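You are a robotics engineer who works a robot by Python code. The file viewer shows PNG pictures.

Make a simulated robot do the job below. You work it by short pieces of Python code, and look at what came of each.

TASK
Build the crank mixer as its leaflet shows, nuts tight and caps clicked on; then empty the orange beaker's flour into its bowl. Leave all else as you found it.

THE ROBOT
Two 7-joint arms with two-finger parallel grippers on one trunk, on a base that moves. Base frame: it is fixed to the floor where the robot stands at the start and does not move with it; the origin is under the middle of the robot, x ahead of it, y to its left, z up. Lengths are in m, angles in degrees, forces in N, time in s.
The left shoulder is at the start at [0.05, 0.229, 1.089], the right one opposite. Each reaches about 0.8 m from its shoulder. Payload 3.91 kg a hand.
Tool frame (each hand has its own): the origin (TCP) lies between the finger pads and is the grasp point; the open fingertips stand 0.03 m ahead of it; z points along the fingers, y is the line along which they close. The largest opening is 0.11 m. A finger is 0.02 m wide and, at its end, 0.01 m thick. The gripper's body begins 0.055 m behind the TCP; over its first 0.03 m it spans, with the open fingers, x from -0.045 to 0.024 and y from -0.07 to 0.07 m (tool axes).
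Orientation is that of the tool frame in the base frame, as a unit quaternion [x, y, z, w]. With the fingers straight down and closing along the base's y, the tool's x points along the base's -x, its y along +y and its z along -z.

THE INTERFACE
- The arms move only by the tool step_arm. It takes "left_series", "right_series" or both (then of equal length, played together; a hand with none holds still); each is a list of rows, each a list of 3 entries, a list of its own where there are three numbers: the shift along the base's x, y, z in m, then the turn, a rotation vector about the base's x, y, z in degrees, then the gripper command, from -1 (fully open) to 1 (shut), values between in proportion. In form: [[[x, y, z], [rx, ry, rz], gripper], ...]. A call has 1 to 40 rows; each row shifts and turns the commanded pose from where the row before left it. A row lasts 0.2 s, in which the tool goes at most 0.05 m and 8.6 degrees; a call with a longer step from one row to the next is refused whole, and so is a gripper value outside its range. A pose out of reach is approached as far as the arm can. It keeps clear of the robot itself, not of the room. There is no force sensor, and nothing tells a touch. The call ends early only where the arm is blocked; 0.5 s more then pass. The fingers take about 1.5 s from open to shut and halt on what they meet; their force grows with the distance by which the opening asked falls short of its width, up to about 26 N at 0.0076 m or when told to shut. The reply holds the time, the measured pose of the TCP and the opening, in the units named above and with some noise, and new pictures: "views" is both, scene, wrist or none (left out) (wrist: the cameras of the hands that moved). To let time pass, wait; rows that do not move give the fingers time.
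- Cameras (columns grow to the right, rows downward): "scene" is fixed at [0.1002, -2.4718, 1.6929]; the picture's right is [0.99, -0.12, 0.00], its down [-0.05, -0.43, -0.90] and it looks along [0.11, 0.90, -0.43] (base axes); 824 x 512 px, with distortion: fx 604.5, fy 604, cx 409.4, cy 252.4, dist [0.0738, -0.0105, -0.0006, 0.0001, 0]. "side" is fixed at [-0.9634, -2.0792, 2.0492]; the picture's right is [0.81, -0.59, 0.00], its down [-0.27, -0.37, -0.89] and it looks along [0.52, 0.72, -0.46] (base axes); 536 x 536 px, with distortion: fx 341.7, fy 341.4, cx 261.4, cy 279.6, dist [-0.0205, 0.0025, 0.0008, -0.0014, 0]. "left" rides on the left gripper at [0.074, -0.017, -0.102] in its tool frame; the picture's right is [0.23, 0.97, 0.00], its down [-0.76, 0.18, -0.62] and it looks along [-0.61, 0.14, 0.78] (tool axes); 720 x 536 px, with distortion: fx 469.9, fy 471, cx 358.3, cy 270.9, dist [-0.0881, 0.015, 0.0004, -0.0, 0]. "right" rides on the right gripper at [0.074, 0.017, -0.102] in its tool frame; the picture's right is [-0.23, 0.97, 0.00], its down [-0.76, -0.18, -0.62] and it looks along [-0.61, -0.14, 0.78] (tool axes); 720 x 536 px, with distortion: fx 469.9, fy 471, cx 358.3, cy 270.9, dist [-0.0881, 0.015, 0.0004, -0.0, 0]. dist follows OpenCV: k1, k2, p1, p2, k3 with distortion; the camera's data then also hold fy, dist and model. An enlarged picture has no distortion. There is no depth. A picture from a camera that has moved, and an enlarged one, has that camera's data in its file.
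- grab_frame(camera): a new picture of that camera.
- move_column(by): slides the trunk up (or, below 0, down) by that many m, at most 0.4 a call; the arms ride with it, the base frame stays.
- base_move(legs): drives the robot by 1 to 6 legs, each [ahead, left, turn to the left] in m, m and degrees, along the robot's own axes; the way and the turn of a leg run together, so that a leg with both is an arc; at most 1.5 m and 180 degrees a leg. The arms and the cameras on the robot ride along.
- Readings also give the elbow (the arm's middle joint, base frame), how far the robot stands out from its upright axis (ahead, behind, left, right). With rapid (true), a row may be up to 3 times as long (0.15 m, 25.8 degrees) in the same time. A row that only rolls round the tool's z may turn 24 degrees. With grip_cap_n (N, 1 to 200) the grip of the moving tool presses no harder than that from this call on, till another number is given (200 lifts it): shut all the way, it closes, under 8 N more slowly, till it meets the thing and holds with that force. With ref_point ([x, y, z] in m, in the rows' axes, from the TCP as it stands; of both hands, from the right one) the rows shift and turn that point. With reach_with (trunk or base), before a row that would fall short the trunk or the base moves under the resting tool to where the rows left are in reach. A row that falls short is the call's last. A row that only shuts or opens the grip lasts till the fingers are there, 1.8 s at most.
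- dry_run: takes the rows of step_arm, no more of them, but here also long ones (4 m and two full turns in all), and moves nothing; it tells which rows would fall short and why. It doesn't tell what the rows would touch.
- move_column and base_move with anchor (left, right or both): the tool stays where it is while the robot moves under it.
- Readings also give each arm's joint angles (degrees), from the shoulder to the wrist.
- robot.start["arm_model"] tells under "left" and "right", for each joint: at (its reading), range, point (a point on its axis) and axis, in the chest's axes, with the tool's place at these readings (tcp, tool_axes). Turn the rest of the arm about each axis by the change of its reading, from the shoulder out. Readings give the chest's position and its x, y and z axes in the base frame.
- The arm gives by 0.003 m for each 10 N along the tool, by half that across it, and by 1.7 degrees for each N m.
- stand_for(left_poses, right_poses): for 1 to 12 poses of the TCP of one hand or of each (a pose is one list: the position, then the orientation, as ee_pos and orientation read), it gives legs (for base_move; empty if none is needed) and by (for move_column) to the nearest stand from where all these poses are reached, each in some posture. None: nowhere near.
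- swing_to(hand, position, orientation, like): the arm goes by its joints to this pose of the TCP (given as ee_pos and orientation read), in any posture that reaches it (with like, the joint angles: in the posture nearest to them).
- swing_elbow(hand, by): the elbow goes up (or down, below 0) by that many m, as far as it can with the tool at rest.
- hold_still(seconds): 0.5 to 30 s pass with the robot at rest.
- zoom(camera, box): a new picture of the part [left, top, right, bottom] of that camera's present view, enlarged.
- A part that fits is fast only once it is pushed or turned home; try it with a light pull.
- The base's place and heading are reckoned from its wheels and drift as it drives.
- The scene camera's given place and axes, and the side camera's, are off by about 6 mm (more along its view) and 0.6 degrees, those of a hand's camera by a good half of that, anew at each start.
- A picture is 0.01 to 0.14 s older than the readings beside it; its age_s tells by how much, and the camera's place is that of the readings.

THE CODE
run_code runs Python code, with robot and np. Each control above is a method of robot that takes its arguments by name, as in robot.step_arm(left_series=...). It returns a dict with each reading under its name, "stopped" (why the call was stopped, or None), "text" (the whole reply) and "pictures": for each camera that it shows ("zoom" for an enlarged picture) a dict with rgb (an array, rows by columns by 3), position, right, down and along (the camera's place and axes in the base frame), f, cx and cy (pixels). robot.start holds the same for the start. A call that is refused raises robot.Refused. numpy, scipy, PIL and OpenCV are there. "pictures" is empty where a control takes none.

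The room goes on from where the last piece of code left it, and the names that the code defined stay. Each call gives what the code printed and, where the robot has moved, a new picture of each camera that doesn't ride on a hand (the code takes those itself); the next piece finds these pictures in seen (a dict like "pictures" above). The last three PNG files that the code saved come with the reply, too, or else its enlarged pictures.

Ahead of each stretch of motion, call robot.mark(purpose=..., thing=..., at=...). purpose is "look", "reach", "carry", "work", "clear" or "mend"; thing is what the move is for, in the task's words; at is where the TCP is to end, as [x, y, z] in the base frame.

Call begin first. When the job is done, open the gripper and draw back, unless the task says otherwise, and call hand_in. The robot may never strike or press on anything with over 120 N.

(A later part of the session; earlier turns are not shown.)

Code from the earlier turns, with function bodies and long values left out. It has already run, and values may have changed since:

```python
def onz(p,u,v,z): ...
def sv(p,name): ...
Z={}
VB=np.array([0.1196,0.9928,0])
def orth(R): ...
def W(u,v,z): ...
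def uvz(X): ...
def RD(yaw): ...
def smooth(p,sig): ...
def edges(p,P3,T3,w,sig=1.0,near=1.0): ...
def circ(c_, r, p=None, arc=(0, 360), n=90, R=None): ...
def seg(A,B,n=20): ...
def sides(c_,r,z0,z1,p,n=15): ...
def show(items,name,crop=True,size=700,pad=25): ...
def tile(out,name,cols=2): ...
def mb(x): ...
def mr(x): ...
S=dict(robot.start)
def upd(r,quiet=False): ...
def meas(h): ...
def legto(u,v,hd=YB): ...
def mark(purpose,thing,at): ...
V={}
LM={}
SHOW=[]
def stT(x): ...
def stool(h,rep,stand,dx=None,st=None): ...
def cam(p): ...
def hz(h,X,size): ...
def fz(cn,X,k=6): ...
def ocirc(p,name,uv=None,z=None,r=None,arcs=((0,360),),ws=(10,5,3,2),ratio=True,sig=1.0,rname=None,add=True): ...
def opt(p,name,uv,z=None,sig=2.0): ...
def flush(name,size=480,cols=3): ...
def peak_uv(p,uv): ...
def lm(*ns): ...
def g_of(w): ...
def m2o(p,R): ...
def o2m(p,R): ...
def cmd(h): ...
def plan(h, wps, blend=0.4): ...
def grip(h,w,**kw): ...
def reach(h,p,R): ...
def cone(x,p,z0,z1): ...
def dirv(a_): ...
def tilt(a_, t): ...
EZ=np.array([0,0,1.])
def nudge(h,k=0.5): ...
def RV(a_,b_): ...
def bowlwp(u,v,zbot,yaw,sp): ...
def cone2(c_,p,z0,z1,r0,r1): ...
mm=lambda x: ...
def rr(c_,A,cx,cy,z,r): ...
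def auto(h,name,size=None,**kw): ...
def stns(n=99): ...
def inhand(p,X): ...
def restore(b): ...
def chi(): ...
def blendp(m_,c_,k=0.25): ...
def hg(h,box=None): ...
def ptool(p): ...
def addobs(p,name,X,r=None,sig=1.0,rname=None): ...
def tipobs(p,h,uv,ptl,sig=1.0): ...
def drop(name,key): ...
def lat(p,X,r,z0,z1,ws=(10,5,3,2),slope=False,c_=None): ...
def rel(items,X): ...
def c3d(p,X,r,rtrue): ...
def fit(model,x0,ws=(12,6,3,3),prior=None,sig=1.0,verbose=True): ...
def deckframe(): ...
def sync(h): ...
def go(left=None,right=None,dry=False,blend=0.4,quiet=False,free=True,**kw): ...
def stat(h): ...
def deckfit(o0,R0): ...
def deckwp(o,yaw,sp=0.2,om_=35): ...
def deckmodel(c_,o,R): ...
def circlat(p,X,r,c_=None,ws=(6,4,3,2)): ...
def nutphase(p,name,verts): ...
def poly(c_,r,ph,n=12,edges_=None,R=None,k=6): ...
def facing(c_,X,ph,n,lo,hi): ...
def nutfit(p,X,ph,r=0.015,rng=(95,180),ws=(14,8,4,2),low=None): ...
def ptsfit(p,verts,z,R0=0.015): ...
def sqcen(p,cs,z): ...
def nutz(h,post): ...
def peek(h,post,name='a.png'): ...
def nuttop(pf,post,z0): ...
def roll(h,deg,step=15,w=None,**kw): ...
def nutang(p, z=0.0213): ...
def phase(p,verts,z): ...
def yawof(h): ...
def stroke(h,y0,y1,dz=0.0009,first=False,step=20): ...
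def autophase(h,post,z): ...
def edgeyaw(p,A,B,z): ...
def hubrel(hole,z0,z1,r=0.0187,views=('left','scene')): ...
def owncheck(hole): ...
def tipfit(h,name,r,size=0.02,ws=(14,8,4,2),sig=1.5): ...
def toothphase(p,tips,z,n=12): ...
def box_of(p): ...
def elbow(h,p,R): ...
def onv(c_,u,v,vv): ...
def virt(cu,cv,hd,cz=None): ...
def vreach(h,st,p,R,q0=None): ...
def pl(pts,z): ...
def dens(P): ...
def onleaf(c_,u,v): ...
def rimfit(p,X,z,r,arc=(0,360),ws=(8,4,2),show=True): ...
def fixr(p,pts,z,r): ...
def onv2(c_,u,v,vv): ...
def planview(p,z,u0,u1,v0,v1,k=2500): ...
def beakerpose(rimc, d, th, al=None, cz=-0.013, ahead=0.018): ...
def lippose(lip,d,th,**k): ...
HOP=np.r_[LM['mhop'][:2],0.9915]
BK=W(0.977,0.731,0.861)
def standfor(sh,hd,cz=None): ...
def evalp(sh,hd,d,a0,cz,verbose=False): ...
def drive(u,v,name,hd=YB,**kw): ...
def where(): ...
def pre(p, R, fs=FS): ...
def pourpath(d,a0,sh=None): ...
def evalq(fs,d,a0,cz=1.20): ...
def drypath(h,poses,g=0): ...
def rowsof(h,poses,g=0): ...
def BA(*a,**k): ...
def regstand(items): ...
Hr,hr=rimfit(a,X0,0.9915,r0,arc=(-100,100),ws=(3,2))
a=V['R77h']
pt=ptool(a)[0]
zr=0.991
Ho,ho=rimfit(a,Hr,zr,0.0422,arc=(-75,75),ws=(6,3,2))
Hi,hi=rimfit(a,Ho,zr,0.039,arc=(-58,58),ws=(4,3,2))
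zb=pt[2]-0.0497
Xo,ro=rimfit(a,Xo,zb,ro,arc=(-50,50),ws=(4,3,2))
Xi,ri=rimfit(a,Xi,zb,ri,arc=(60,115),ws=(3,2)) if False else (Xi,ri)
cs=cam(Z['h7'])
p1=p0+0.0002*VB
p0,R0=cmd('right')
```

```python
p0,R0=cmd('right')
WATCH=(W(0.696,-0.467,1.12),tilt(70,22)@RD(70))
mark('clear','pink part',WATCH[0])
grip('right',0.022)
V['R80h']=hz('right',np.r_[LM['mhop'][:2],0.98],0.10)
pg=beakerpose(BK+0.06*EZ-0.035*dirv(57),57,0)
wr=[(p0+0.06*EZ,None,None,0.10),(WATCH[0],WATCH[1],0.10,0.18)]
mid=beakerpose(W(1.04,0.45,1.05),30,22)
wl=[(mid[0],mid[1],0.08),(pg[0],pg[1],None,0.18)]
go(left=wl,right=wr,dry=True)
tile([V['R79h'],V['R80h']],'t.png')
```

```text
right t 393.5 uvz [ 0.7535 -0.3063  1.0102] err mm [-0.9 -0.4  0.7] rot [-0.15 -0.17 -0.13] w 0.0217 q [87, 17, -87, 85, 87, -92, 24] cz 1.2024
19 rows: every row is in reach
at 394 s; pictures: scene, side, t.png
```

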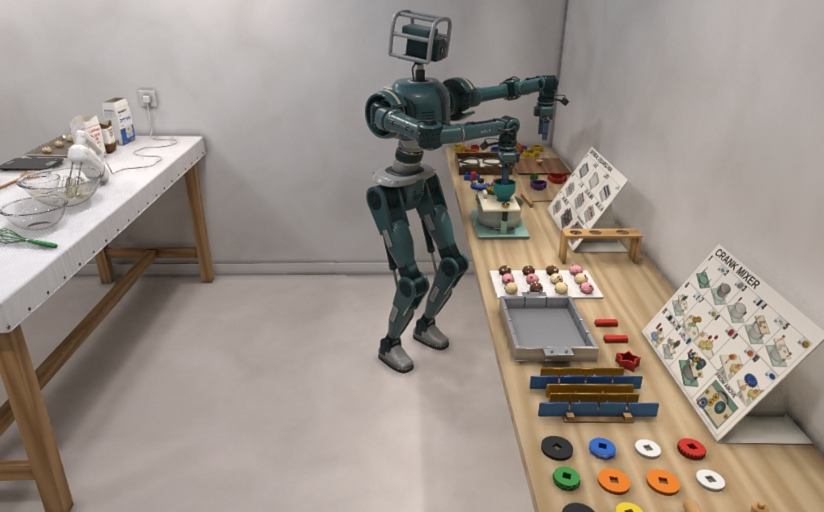

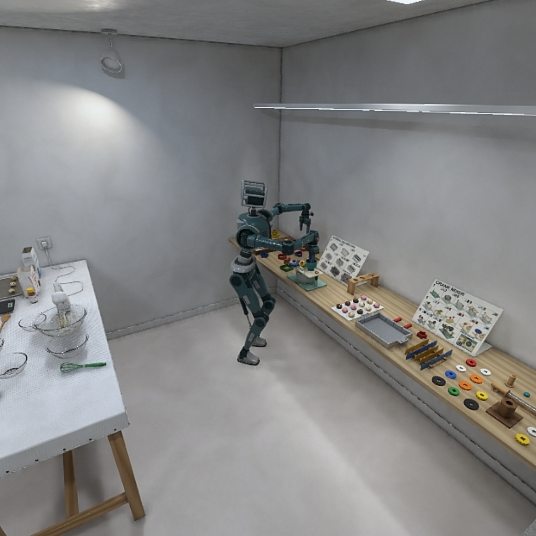

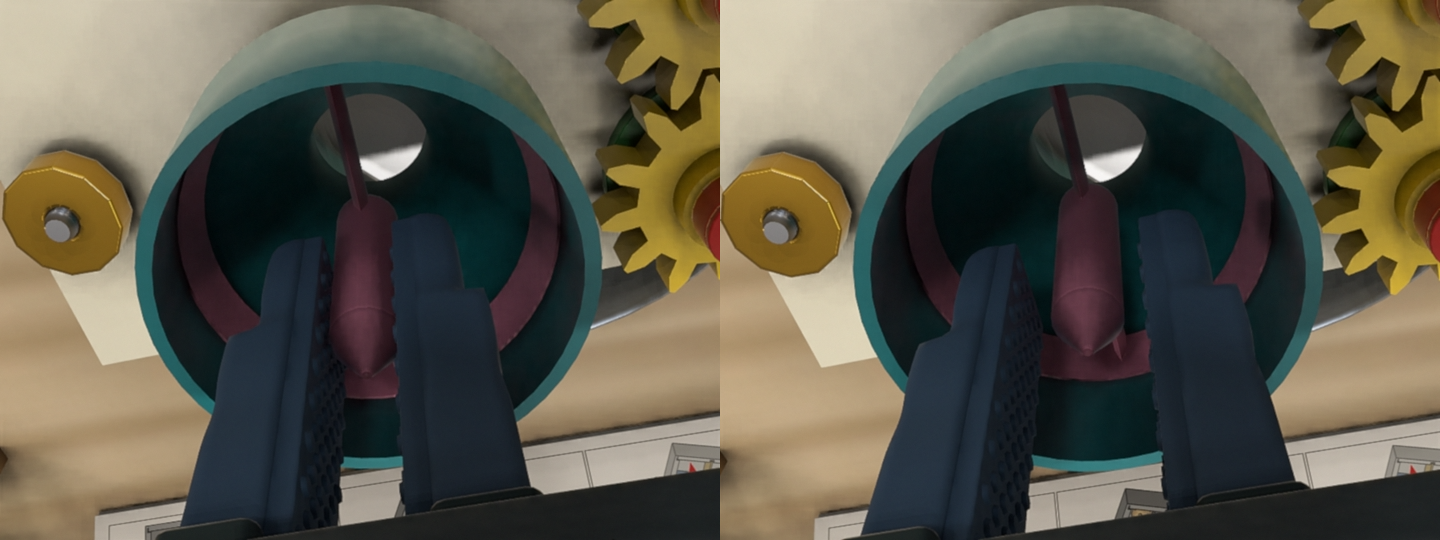

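```python
mark('reach','orange beaker',pg[0])
r=go(left=wl,right=wr)
V['R81']=hg('right'); V['R81h']=hz('right',HOP,0.12); V['L81']=hg('left'); V['L81b']=hz('left',BK-0.015*EZ,0.09)
tile([V['R81'],V['R81h'],V['L81'],V['L81b']],'t.png')
```

```text
left t 397.8 uvz [0.951  0.6915 0.92  ] err mm [ 0.1  0.6 -0.8] rot [ 0.06  0.05 -0.13] w 0.0803 q [102, 139, -115, 78, 41, -44, -113] cz 1.2052
right t 397.8 uvz [ 0.6947 -0.4682  1.1198] err mm [-1.3 -1.2 -0.2] rot [ 0.17 -0.25  0.07] w 0.1001 q [91, 32, -72, 63, 105, -103, -78] cz 1.2052
at 398 s; pictures: scene, side, t.png
```

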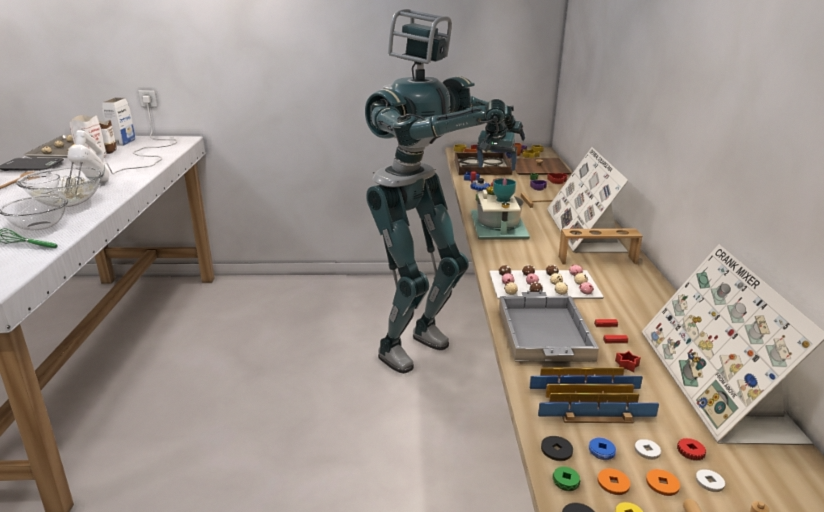

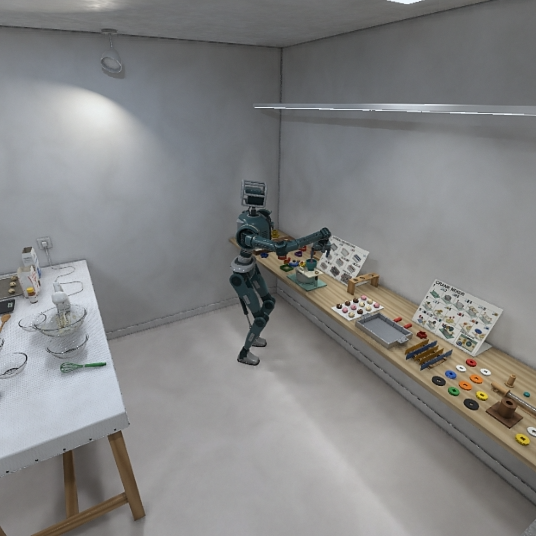

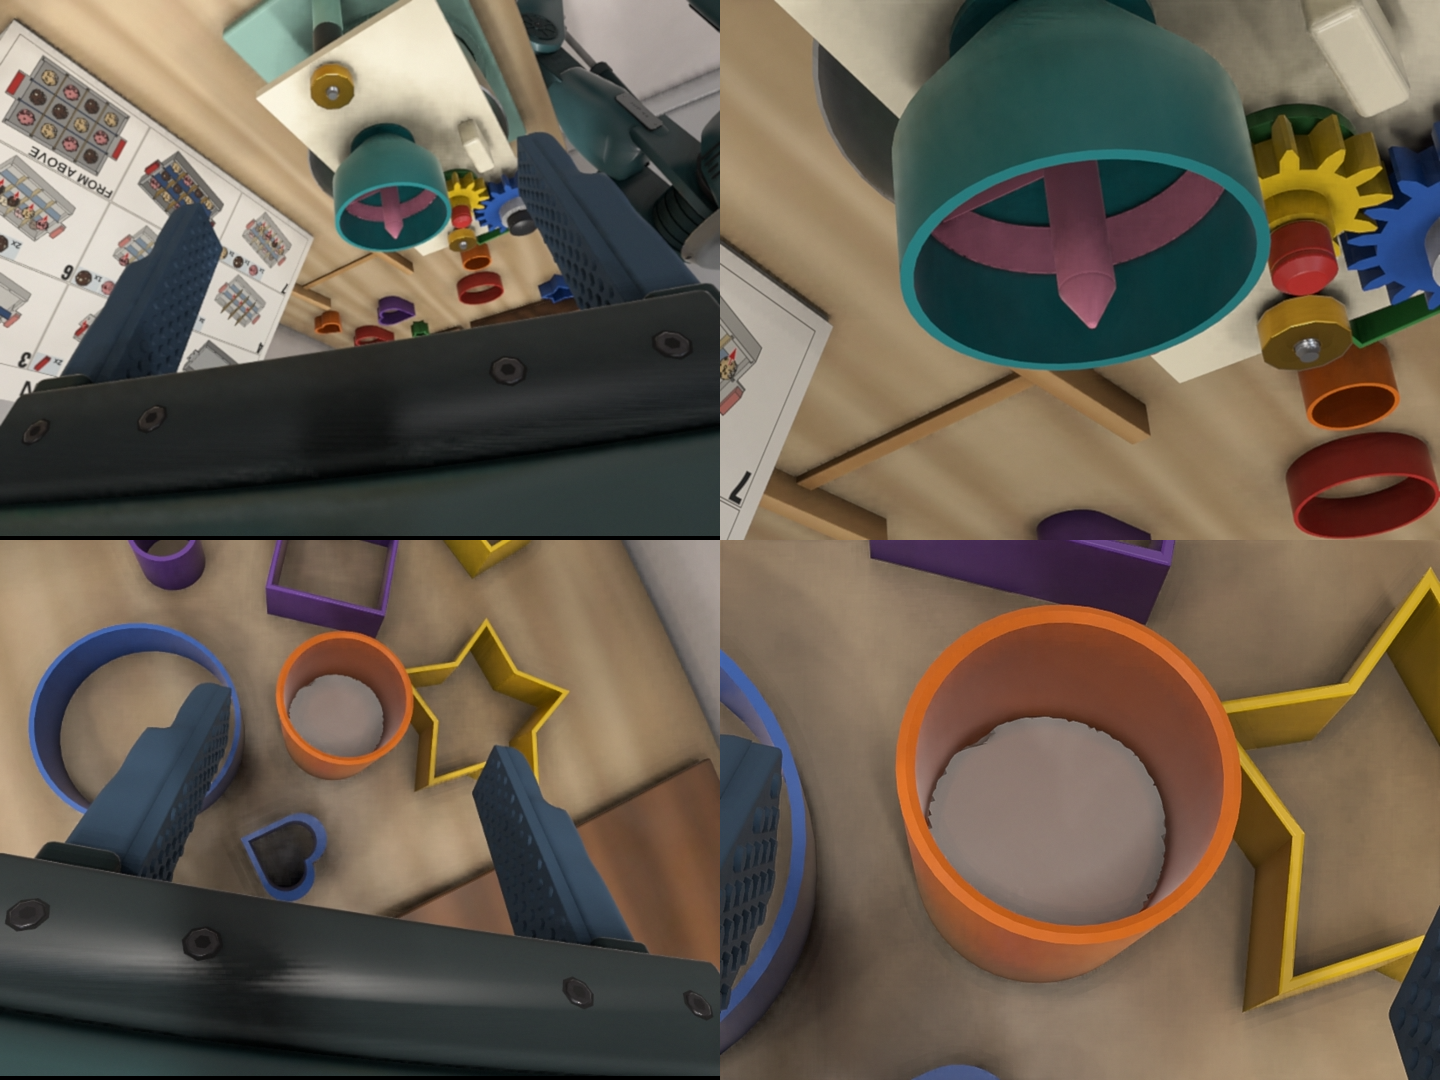

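```python
b=V['L81b']; cb=cam(b)
for z in (0.858,0.861,0.864):
    Xr,rr=ptsfit(b,[(176,228),(521,235),(348,64),(347,404),(226,112),(470,113),(226,355),(470,352)],z,0.028); print(z,'rim',uvz(Xr),rr)
Xb,rb=ptsfit(b,[(330,441),(250,418),(410,415),(205,370),(285,435),(375,433)],0.8,0.024); print('base',uvz(Xb),rb)
for z in (0.812,0.818,0.824):
    Xf,rf=ptsfit(b,[(207,285),(447,290),(328,177),(245,205),(415,207),(425,365)],z,0.024); print(z,'flour',uvz(Xf),rf)
print('star foot/top',uvz(onz(cb,524,471,0.8)),[uvz(onz(cb,560,452,z)) for z in (0.822,0.825,0.828)])
cL=cam(V['L36b']); print('far rim earlier',uvz(onz(cL,350,391,0.861)))
s_=fz('scene',BK,6); Z['bk']=s_; sv(s_,'t.png')
drypath('left',[beakerpose(BK,57,0)])
print(vreach('left',(np.array(o2m(np.array(S['chest position']),np.eye(3))[0]),o2m(np.zeros(3),orth(np.array(S['chest axes']).T))[1]),*beakerpose(BK,57,0)))
```

```text
0.858 rim [0.9753 0.7359 0.858 ] 0.02825941110940203
0.861 rim [0.9745 0.7351 0.861 ] 0.027796763995656597
0.864 rim [0.9737 0.7343 0.864 ] 0.02733411688190939
base [0.9792 0.7387 0.8   ] 0.029172697925292337
0.812 flour [0.9787 0.7384 0.812 ] 0.024247776227161864
0.818 flour [0.9773 0.7371 0.818 ] 0.02361314505809849
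0.824 flour [0.9759 0.7357 0.824 ] 0.022978513889045586
star foot/top [1.0047 0.69   0.8   ] [array([1.0059, 0.6904, 0.822 ]), array([1.0048, 0.6904, 0.825 ]), array([1.0037, 0.6903, 0.828 ])]
far rim earlier [1.0038 0.7287 0.861 ]
every row is in reach
([114, 133, -126, 59, 42, -34, -118], 0.0, 0.551, array([0.65, 0.48, 1.11]))
at 398 s; pictures: scene, side, t.png
```

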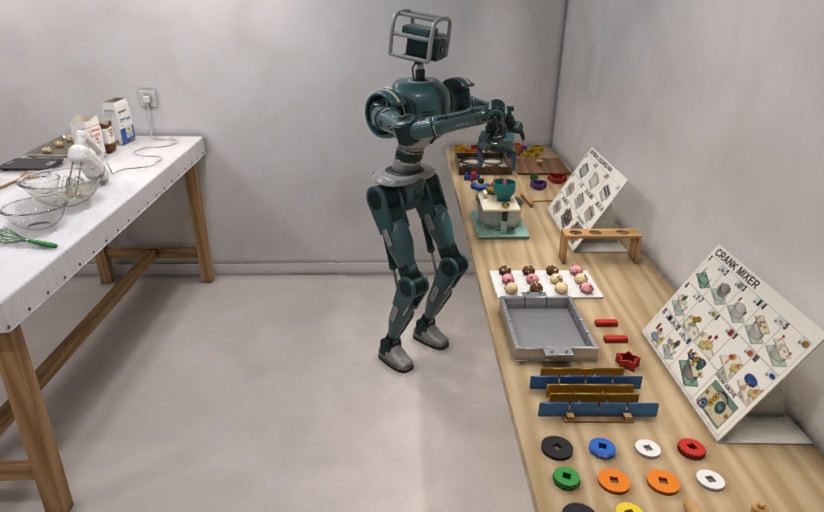

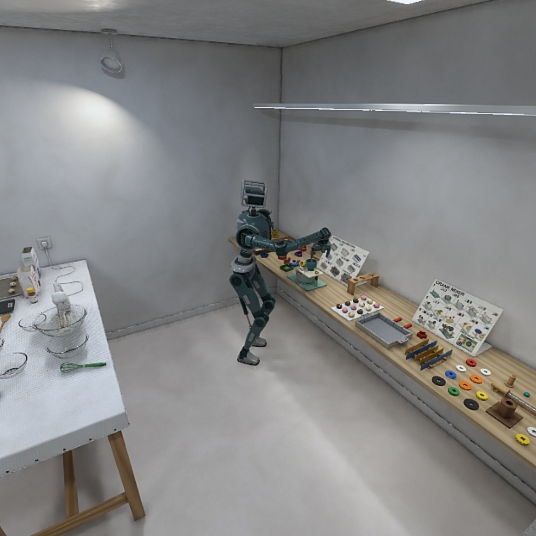

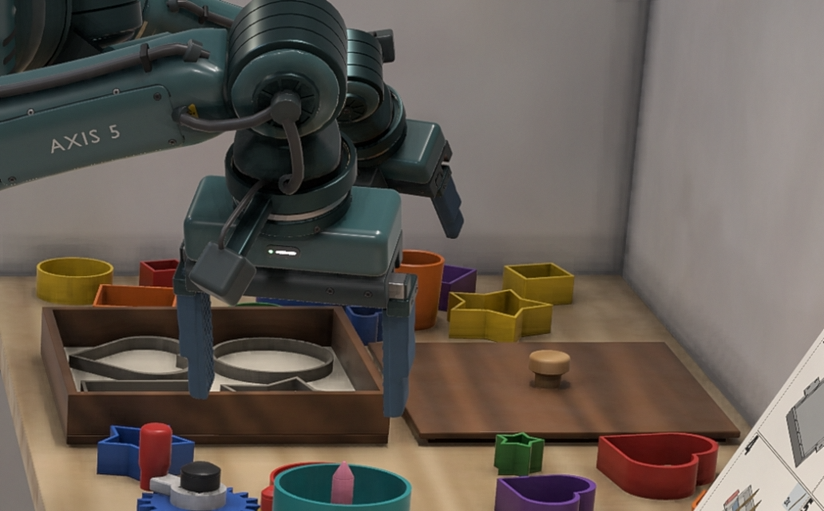

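```python
BK=W(0.9754,0.7359,0.858)
import functools
_bp=beakerpose
def beakerpose(rimc,d,th,**k): return _bp(rimc,d,th,cz=-0.011,ahead=0.017)
p0,R0=cmd('left'); pt=ptool(b)[0]; e0=p0-pt; print(e0)
gp,gR=beakerpose(BK,57,0)
mark('reach','orange beaker',gp)
r=go(left=[(gp+e0+0.025*EZ-0.008*dirv(57),gR,0.076,0.08),(gp+e0,gR,0.072,0.05)])
V['L82']=hg('left'); V['L82b']=hz('left',BK-0.012*EZ,0.085)
tile([V['L82'],V['L82b']],'t.png')
```

```text
[-0.     -0.0001  0.0001]
left t 400.1 uvz [0.9704 0.7236 0.8594] err mm [ 1.6 -2.1  0.3] rot [0.   0.08 0.24] w 0.0724 q [113, 131, -127, 57, 44, -34, -118] cz 1.2019
at 400 s; pictures: scene, side, t.png
```

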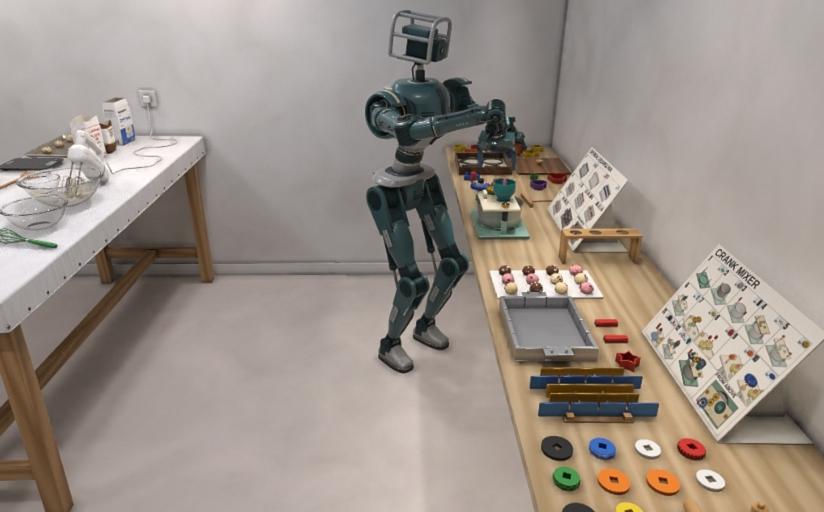

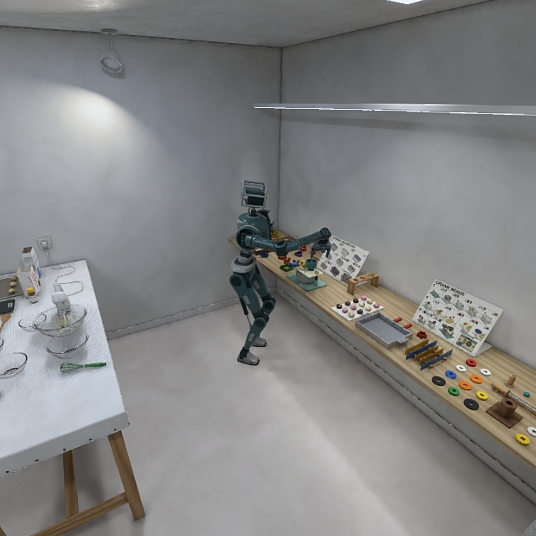

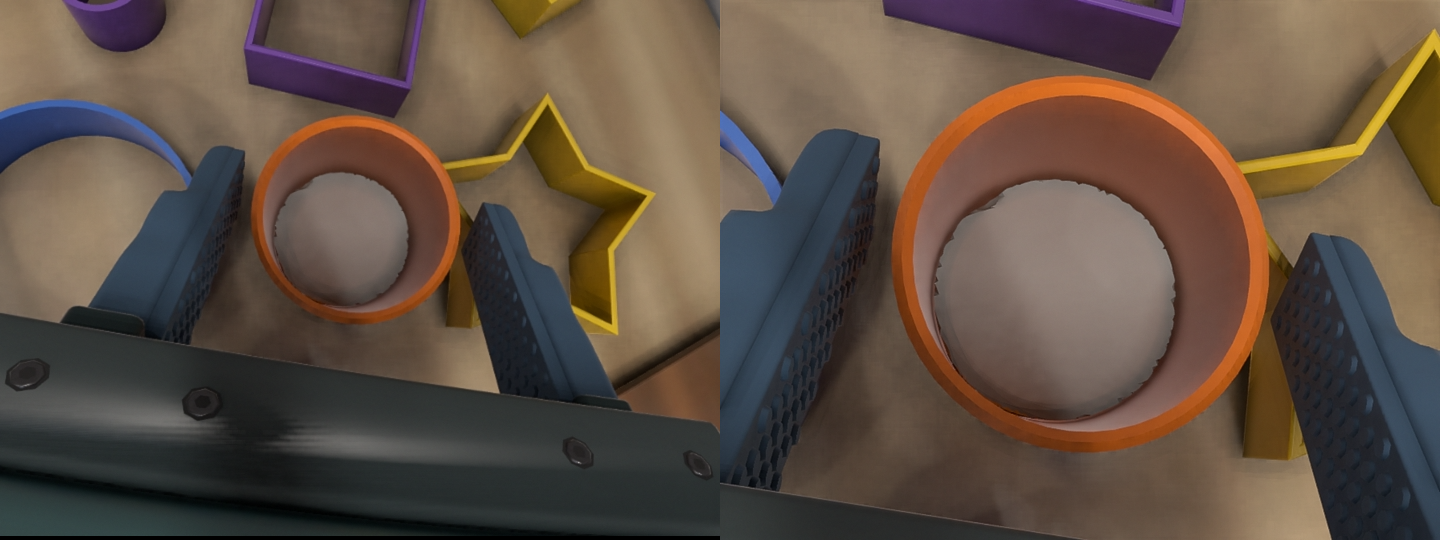

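```python
b=V['L82b']
for z in (0.855,0.858,0.861):
    Xr,rr=ptsfit(b,[(172,260),(549,268),(360,75),(360,453),(227,130),(493,132),(228,396),(493,398)],z,0.028)
    X1,r1=ptsfit(V['L81b'],[(176,228),(521,235),(348,64),(347,404),(226,112),(470,113),(226,355),(470,352)],z,0.028)
    print(z,uvz(Xr),round(rr,5),uvz(X1),round(r1,5),inhand(b,Xr))
print('nominal',gR.T@(BK-gp))
```

```text
0.855 [0.9751 0.7366 0.855 ] 0.02918 [0.9761 0.7367 0.855 ] 0.02872 [ 0.0062 -0.0019  0.0122]
0.858 [0.9743 0.7362 0.858 ] 0.02848 [0.9753 0.7359 0.858 ] 0.02826 [ 0.0078 -0.0023  0.0096]
0.861 [0.9736 0.7358 0.861 ] 0.02778 [0.9745 0.7351 0.861 ] 0.0278 [ 0.0094 -0.0027  0.007 ]
nominal [ 0.0078 -0.      0.0092]
at 400 s; pictures: none, as the robot has not moved
```

```python
p0,R0=cmd('left')
r=go(left=[(p0-0.0023*R0[:,1],None,0.064,0.02)],quiet=True,free=False)
grip('left',0.0)
GRASP=cmd('left'); V['L83b']=hz('left',BK-0.012*EZ,0.085)
mark('carry','orange beaker',GRASP[0]+0.07*EZ)
r=go(left=[(GRASP[0]+0.07*EZ,None,None,0.08)])
V['L84b']=hz('left',BK+0.058*EZ,0.085)
tile([V['L83b'],V['L84b']],'t.png')
```

```text
left t 402.6 uvz [0.9679 0.7269 0.8594] err mm [0.5 0.7 0.1] rot [0.07 0.06 0.19] w 0.0547 q [113, 132, -127, 57, 44, -33, -118] cz 1.2019
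left t 404.3 uvz [0.9676 0.7258 0.928 ] err mm [ 0.2 -0.5 -1.2] rot [-0.11  0.11  0.15] w 0.0547 q [101, 134, -114, 67, 49, -40, -121] cz 1.2029
at 404 s; pictures: scene, side, t.png
```

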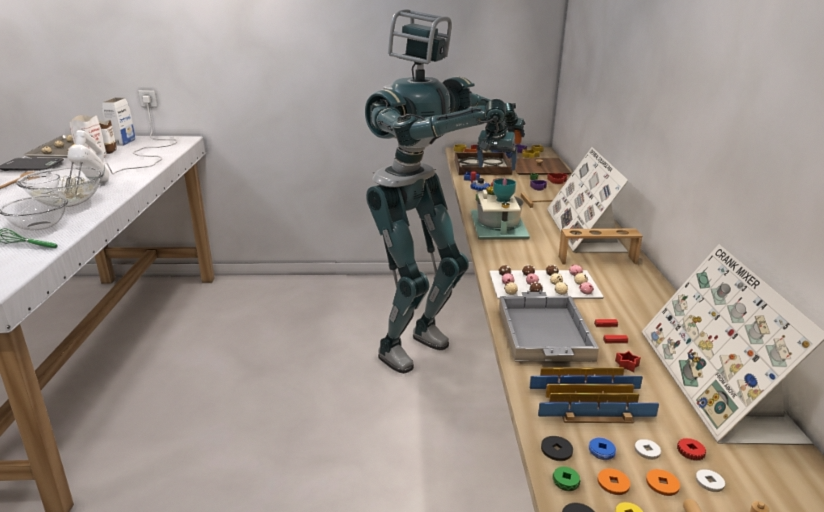

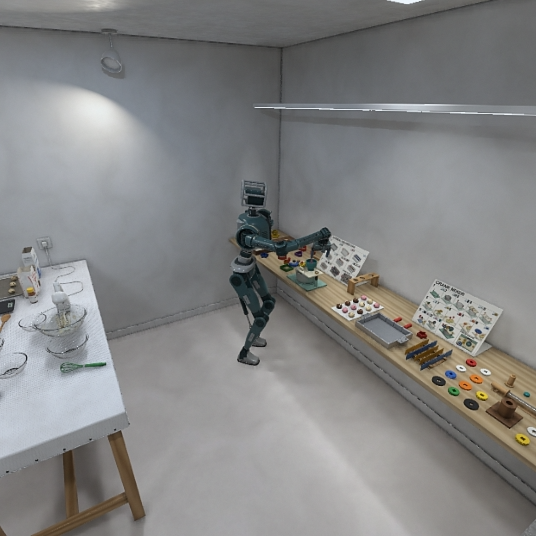

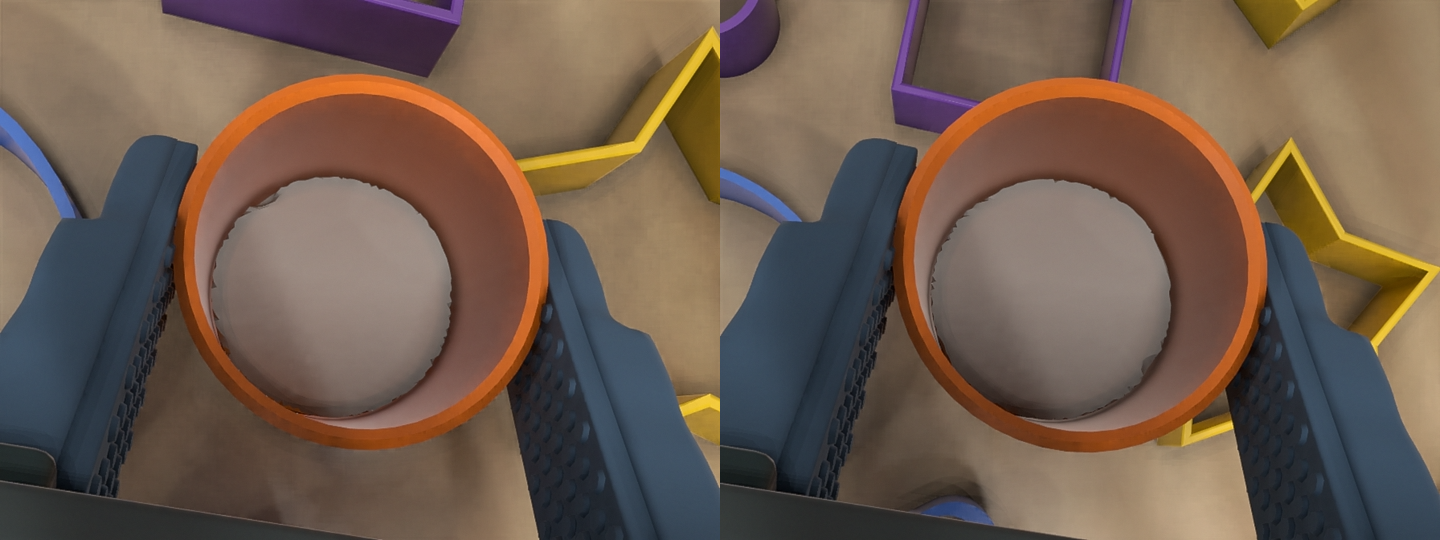

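```python
def beakerpose(rimc,d,th,**k): return _bp(rimc,d,th,cz=-0.0126,ahead=0.0167)
HOP=np.r_[W(0.7537,-0.3063,0)[:2],0.991]; DP=15
def lipat(th,back,z,d=None):
    d=DP if d is None else d; return lippose(np.r_[(HOP-back*dirv(d))[:2],z],d,th)
carry=[beakerpose(W(1.04,0.52,1.055),43,0),beakerpose(W(1.07,0.20,1.085),15,0),beakerpose(W(0.96,-0.08,1.085),0,10),beakerpose(W(0.82,-0.25,1.088),5,25),lipat(40,0.024,1.052)]
pour=[lipat(*x) for x in ((52,0.022,1.02),(62,0.022,1.012),(75,0.022,1.008),(90,0.022,1.007),(105,0.022,1.007),(120,0.022,1.007),(132,0.022,1.008))]
drypath('left',carry+pour,1)
st=(np.array(o2m(np.array(S['chest position']),np.eye(3))[0]),o2m(np.zeros(3),orth(np.array(S['chest axes']).T))[1]); q=np.array(S['left_joint angles'])
for p_,R_ in carry+pour:
    o=vreach('left',st,p_,R_,q); q=o[0]; print(o,'cam',uvz(p_+R_@[0.074,-0.017,-0.102]))
```

```text
every row is in reach
([94, 133, -93, 107, 46, -70, -112], 0.0, 0.397, array([0.64, 0.49, 1.19])) cam [1.0052 0.5109 1.1787]
([95, 101, -91, 126, 47, -88, -97], 0.0, 0.314, array([0.8 , 0.43, 1.2 ])) cam [1.035  0.2082 1.2087]
([95, 52, -88, 118, 62, -104, -75], 0.0, 0.347, array([0.92, 0.21, 1.22])) cam [ 0.9503 -0.063   1.2123]
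([94, 14, -82, 89, 76, -110, -60], 0.0, 0.462, array([0.87, 0.01, 1.22])) cam [ 0.842  -0.231   1.2134]
([90, -4, -77, 73, 82, -106, -46], 0.0, 0.516, array([ 0.81, -0.06,  1.2 ])) cam [ 0.7588 -0.2873  1.185 ]
([83, 2, -73, 75, 84, -99, -50], 0.0, 0.509, array([ 0.83, -0.04,  1.17])) cam [ 0.7867 -0.2798  1.1431]
([79, 5, -69, 75, 88, -96, -53], 0.0, 0.509, array([ 0.84, -0.02,  1.15])) cam [ 0.8064 -0.2745  1.1227]
([74, 9, -63, 74, 94, -93, -59], 0.0, 0.512, array([ 0.85, -0.  ,  1.13])) cam [ 0.8285 -0.2686  1.0976]
([68, 11, -57, 70, 101, -91, -66], 0.0, 0.522, array([0.85, 0.01, 1.1 ])) cam [ 0.8475 -0.2636  1.0666]
([63, 11, -51, 65, 109, -91, -73], 0.0, 0.535, array([0.85, 0.02, 1.07])) cam [ 0.8583 -0.2607  1.0326]
([58, 9, -45, 58, 117, -93, -80], 0.0, 0.552, array([0.84, 0.02, 1.05])) cam [ 0.8602 -0.2601  0.9968]
([55, 7, -41, 51, 123, -96, -85], 0.0, 0.567, array([0.82, 0.02, 1.04])) cam [ 0.8553 -0.2615  0.9696]
at 404 s; pictures: scene, side
```

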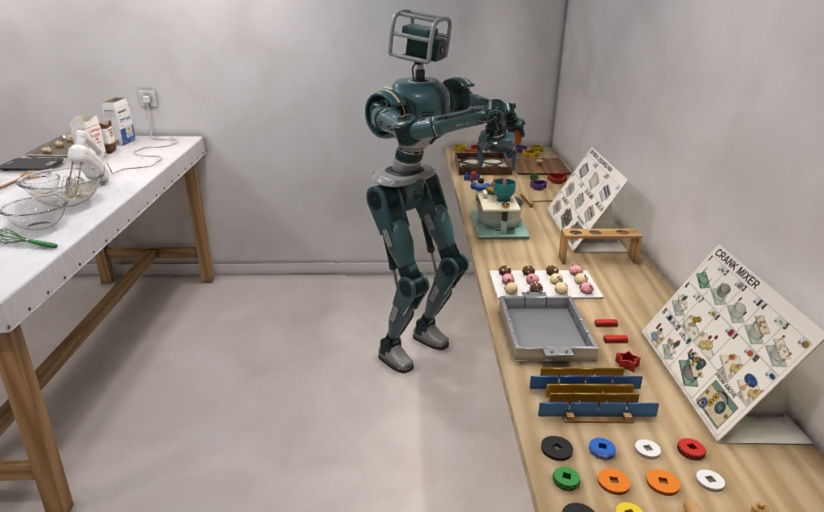

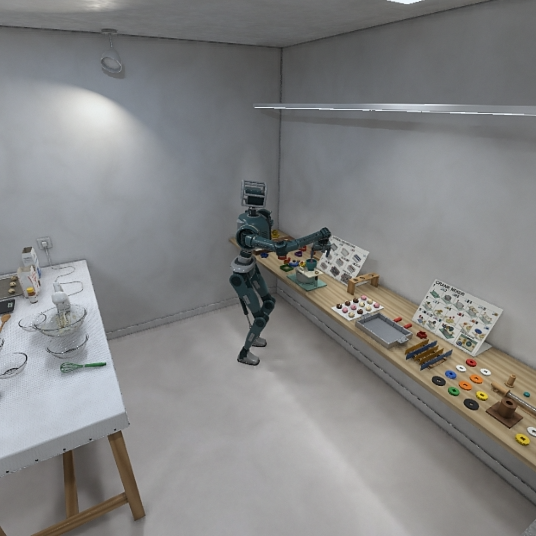

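```python
carry[-1]=lipat(36,0.024,1.056)
mark('carry','orange beaker',carry[-1][0])
wl=[(carry[0][0],carry[0][1],None,0.20),(carry[1][0],carry[1][1],None,0.20),(carry[2][0],carry[2][1],None,0.20),(carry[3][0],carry[3][1],None,0.17),(carry[4][0],carry[4][1],None,0.11)]
r=go(left=wl,blend=0.7)
V['L85']=hg('left'); V['R85']=hg('right'); V['R85h']=hz('right',HOP+0.025*EZ,0.14); Z['p1']=fz('side',HOP,6)
tile([V['L85'],V['R85'],V['R85h'],Z['p1']],'t.png')
```

```text
left t 412.4 uvz [ 0.6983 -0.3201  1.0791] err mm [-0.6  0.9  0.4] rot [-0.37 -0.3  -0.19] w 0.0547 q [97, -4, -87, 72, 89, -101, -45] cz 1.2024
at 412 s; pictures: scene, side, t.png
```

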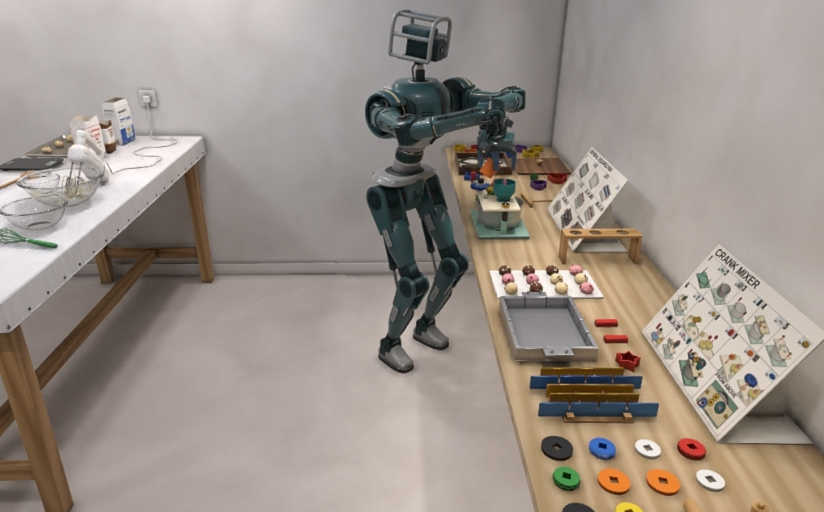

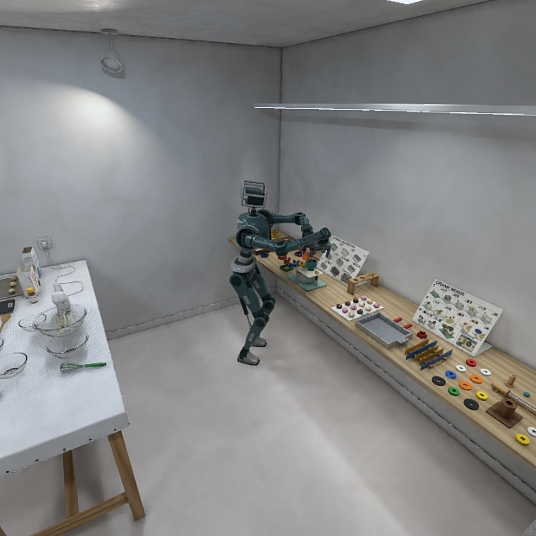

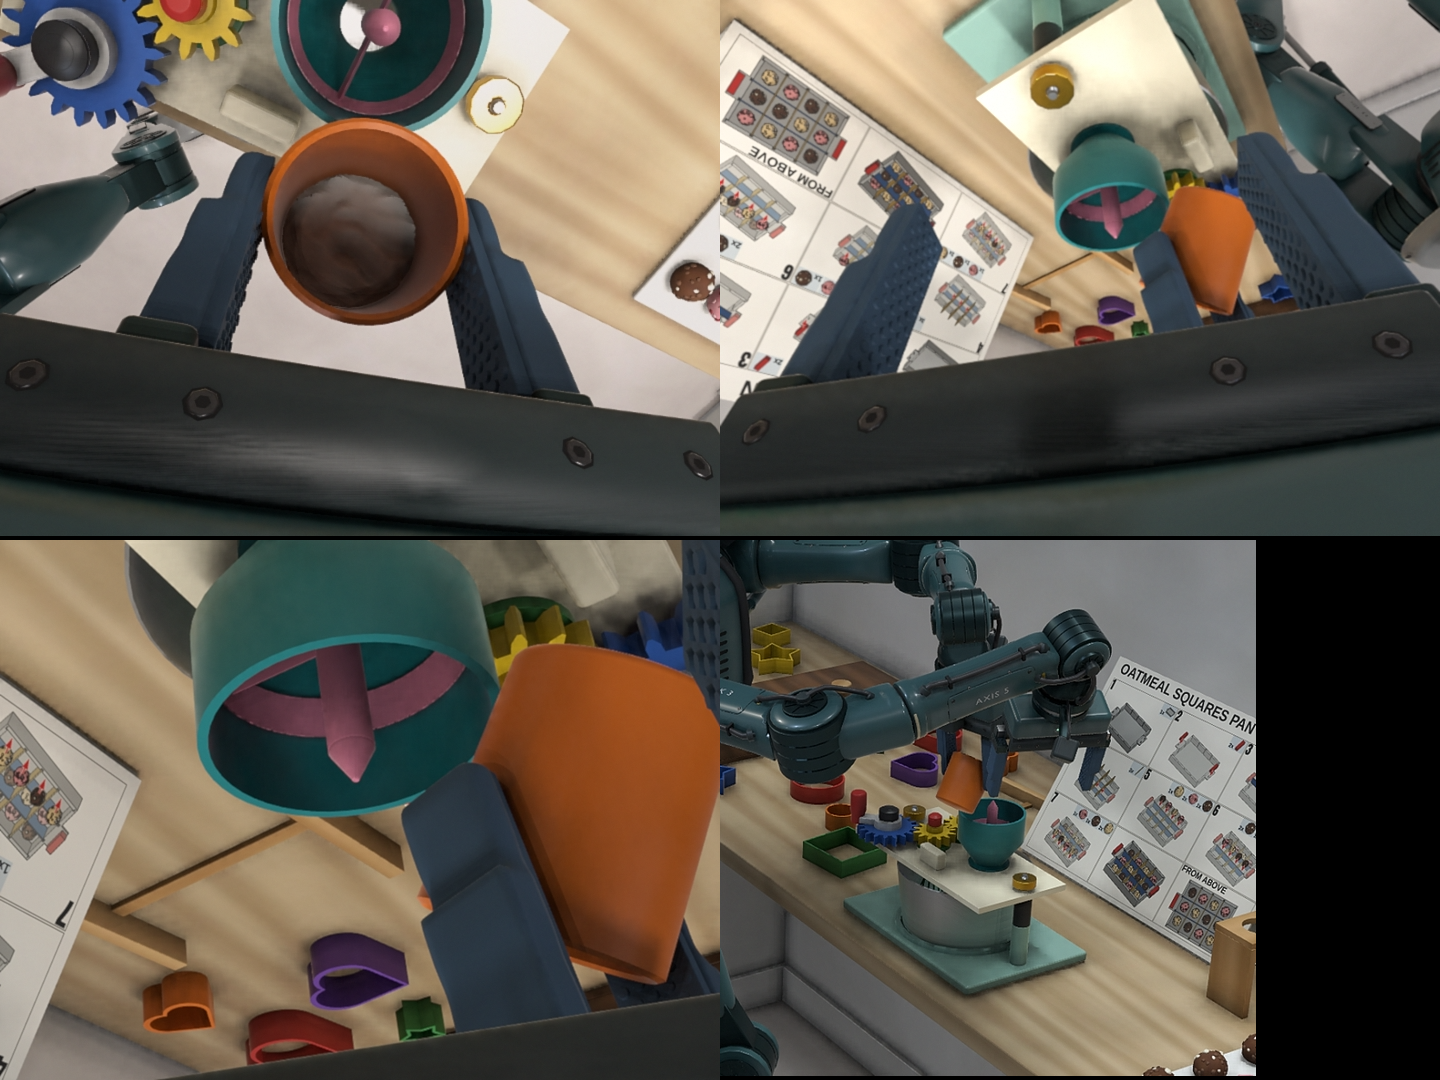

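```python
a=V['L85']; ca=cam(a); V['L85h']=hg('left',[250,0,520,200]); a2=V['L85h']
X0,r0=ptsfit(a,[(272,15),(492,15),(300,90),(462,92),(420,122),(282,60)],0.991,0.0422)
Hl,hl=rimfit(a2,X0,0.991,r0,ws=(4,2),arc=(0,360),show=False) if False else (X0,r0); print('hopper by left',uvz(Hl),hl,(uvz(Hl)-uvz(HOP))*1000)
pt,Rt=ptool(a)
rimc=pt+Rt@[0.0089,0,0.0078]; ax=Rt@[0.7071,0,-0.7071]; f=Rt@[0.7071,0,0.7071]; Rb=np.stack([f,np.cross(ax,f),ax],1)
SHOW.append((ca,circ(rimc,0.028,R=Rb))); SHOW.append((ca,circ(Hl,0.0422)))
cr=cam(V['R85h']); SHOW.append((cr,circ(rimc,0.028,R=Rb))); SHOW.append((cr,circ(rimc-0.06*ax,0.025,R=Rb))); SHOW.append((cr,circ(HOP,0.0422)))
flush('f.png',size=700)
print('lip',uvz(rimc+0.028*f)); sv(a2,'t.png')
```

```text
hopper by left [ 0.7533 -0.3053  0.991 ] 0.04154139378175457 [-0.3653  1.      0.    ]
lip [ 0.7303 -0.3122  1.0562]
at 412 s; pictures: f.png, t.png
```

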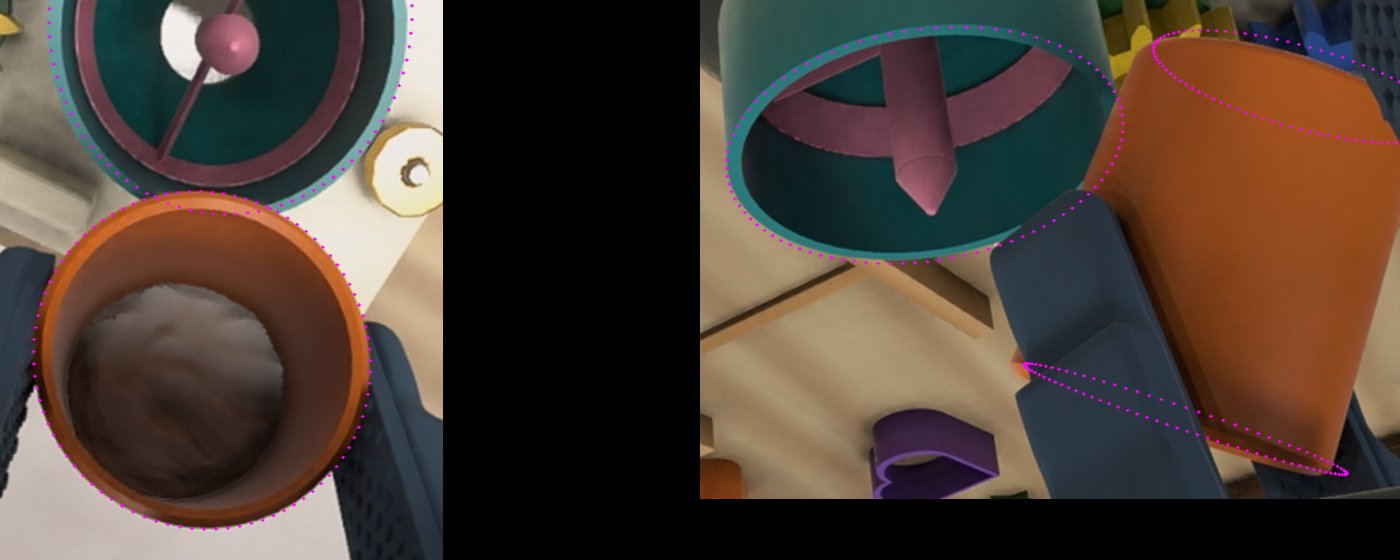

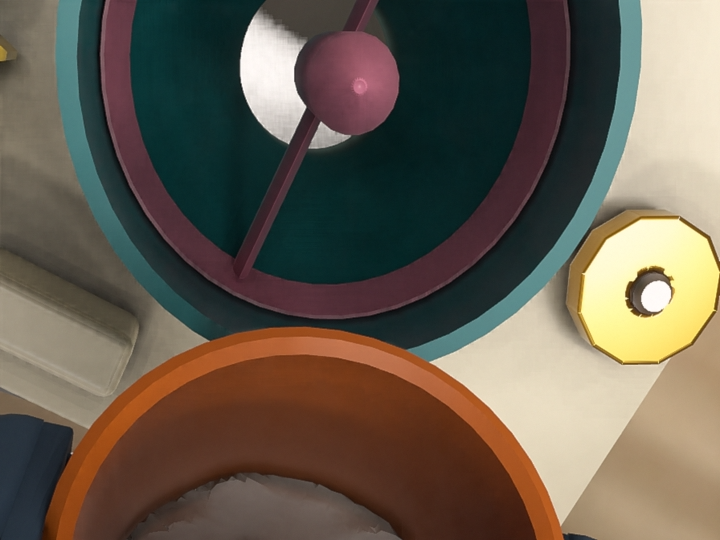

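```python
HOP=np.r_[W(0.7535,-0.3057,0)[:2],0.991]
def pw(th,back,z,om): 
    p_,R_=lipat(th,back,z); return (p_,R_,None,0.06,om)
wl=[pw(48,0.021,1.024,25),pw(58,0.021,1.013,20),pw(68,0.021,1.009,13),pw(78,0.021,1.008,11)]
mark('work','flour',wl[-1][0])
r=go(left=wl,blend=0.5)
V['L86']=hg('left'); V['R86h']=hz('right',HOP+0.01*EZ,0.14); Z['p2']=fz('side',HOP-0.04*EZ,6)
tile([V['L86'],V['R86h'],Z['p2']],'t.png')
```

```text
left t 416.1 uvz [ 0.7232 -0.3123  1.0466] err mm [-1.3  1.1 -0.1] rot [ 0.12  0.11 -0.02] w 0.0546 q [79, 12, -72, 73, 104, -86, -61] cz 1.2039
at 416 s; pictures: scene, side, t.png
```

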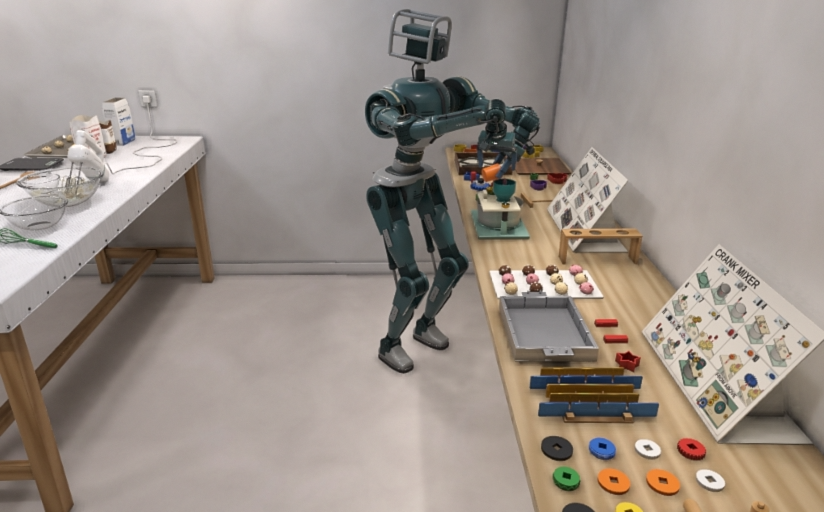

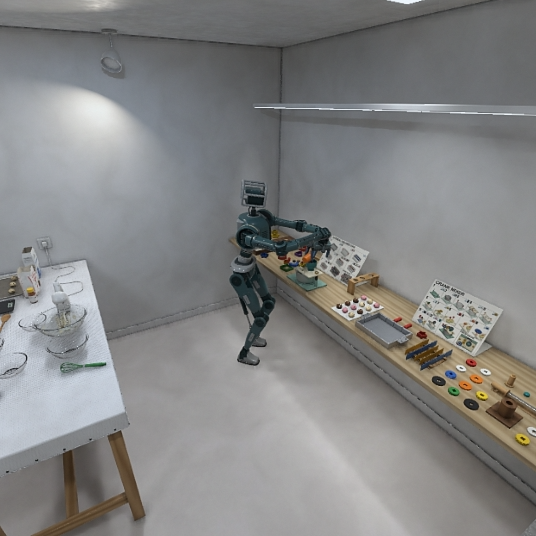

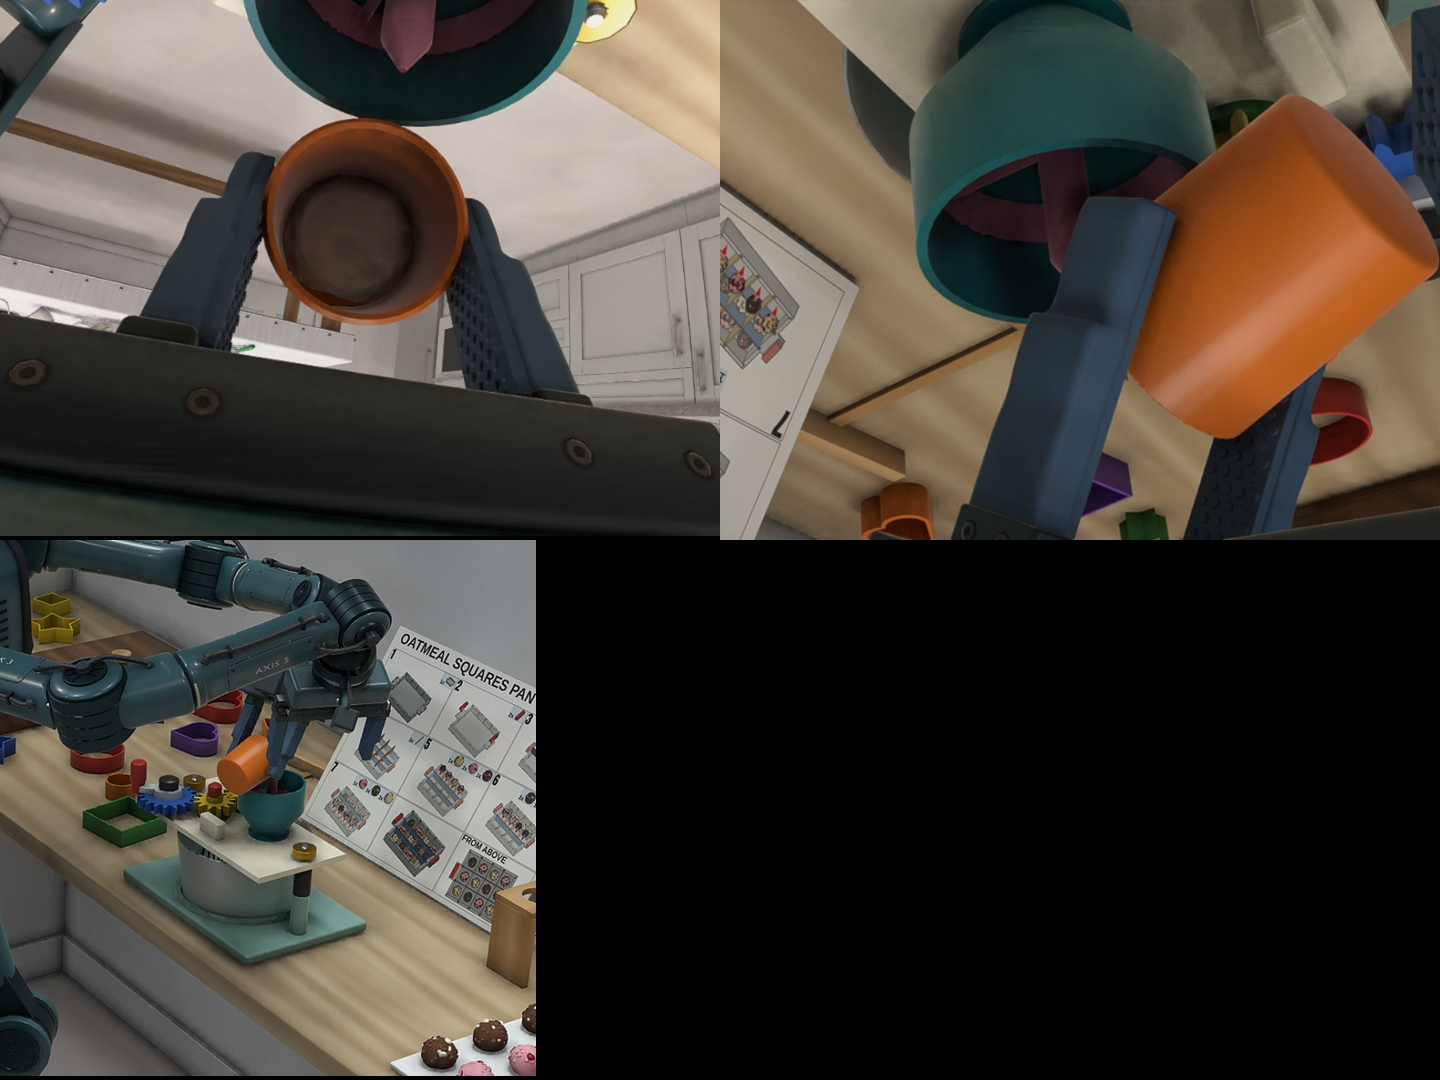

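```python
V['L86z']=hg('left',[220,100,520,324])
wl=[pw(89,0.021,1.007,11),pw(100,0.021,1.007,10)]
mark('work','flour',wl[-1][0])
r=go(left=wl,blend=0.5)
V['L87']=hg('left'); V['L87z']=hg('left',[200,0,640,328]); V['R87h']=hz('right',HOP+0.0*EZ,0.14)
tile([V['L86z'],V['L87z'],V['L87'],V['R87h']],'t.png')
```

```text
left t 419.2 uvz [ 0.7383 -0.3089  1.0466] err mm [-0.8  0.6  0.2] rot [ 0.14 -0.15  0.05] w 0.0546 q [70, 15, -64, 67, 117, -85, -73] cz 1.2048
at 419 s; pictures: scene, side, t.png
```

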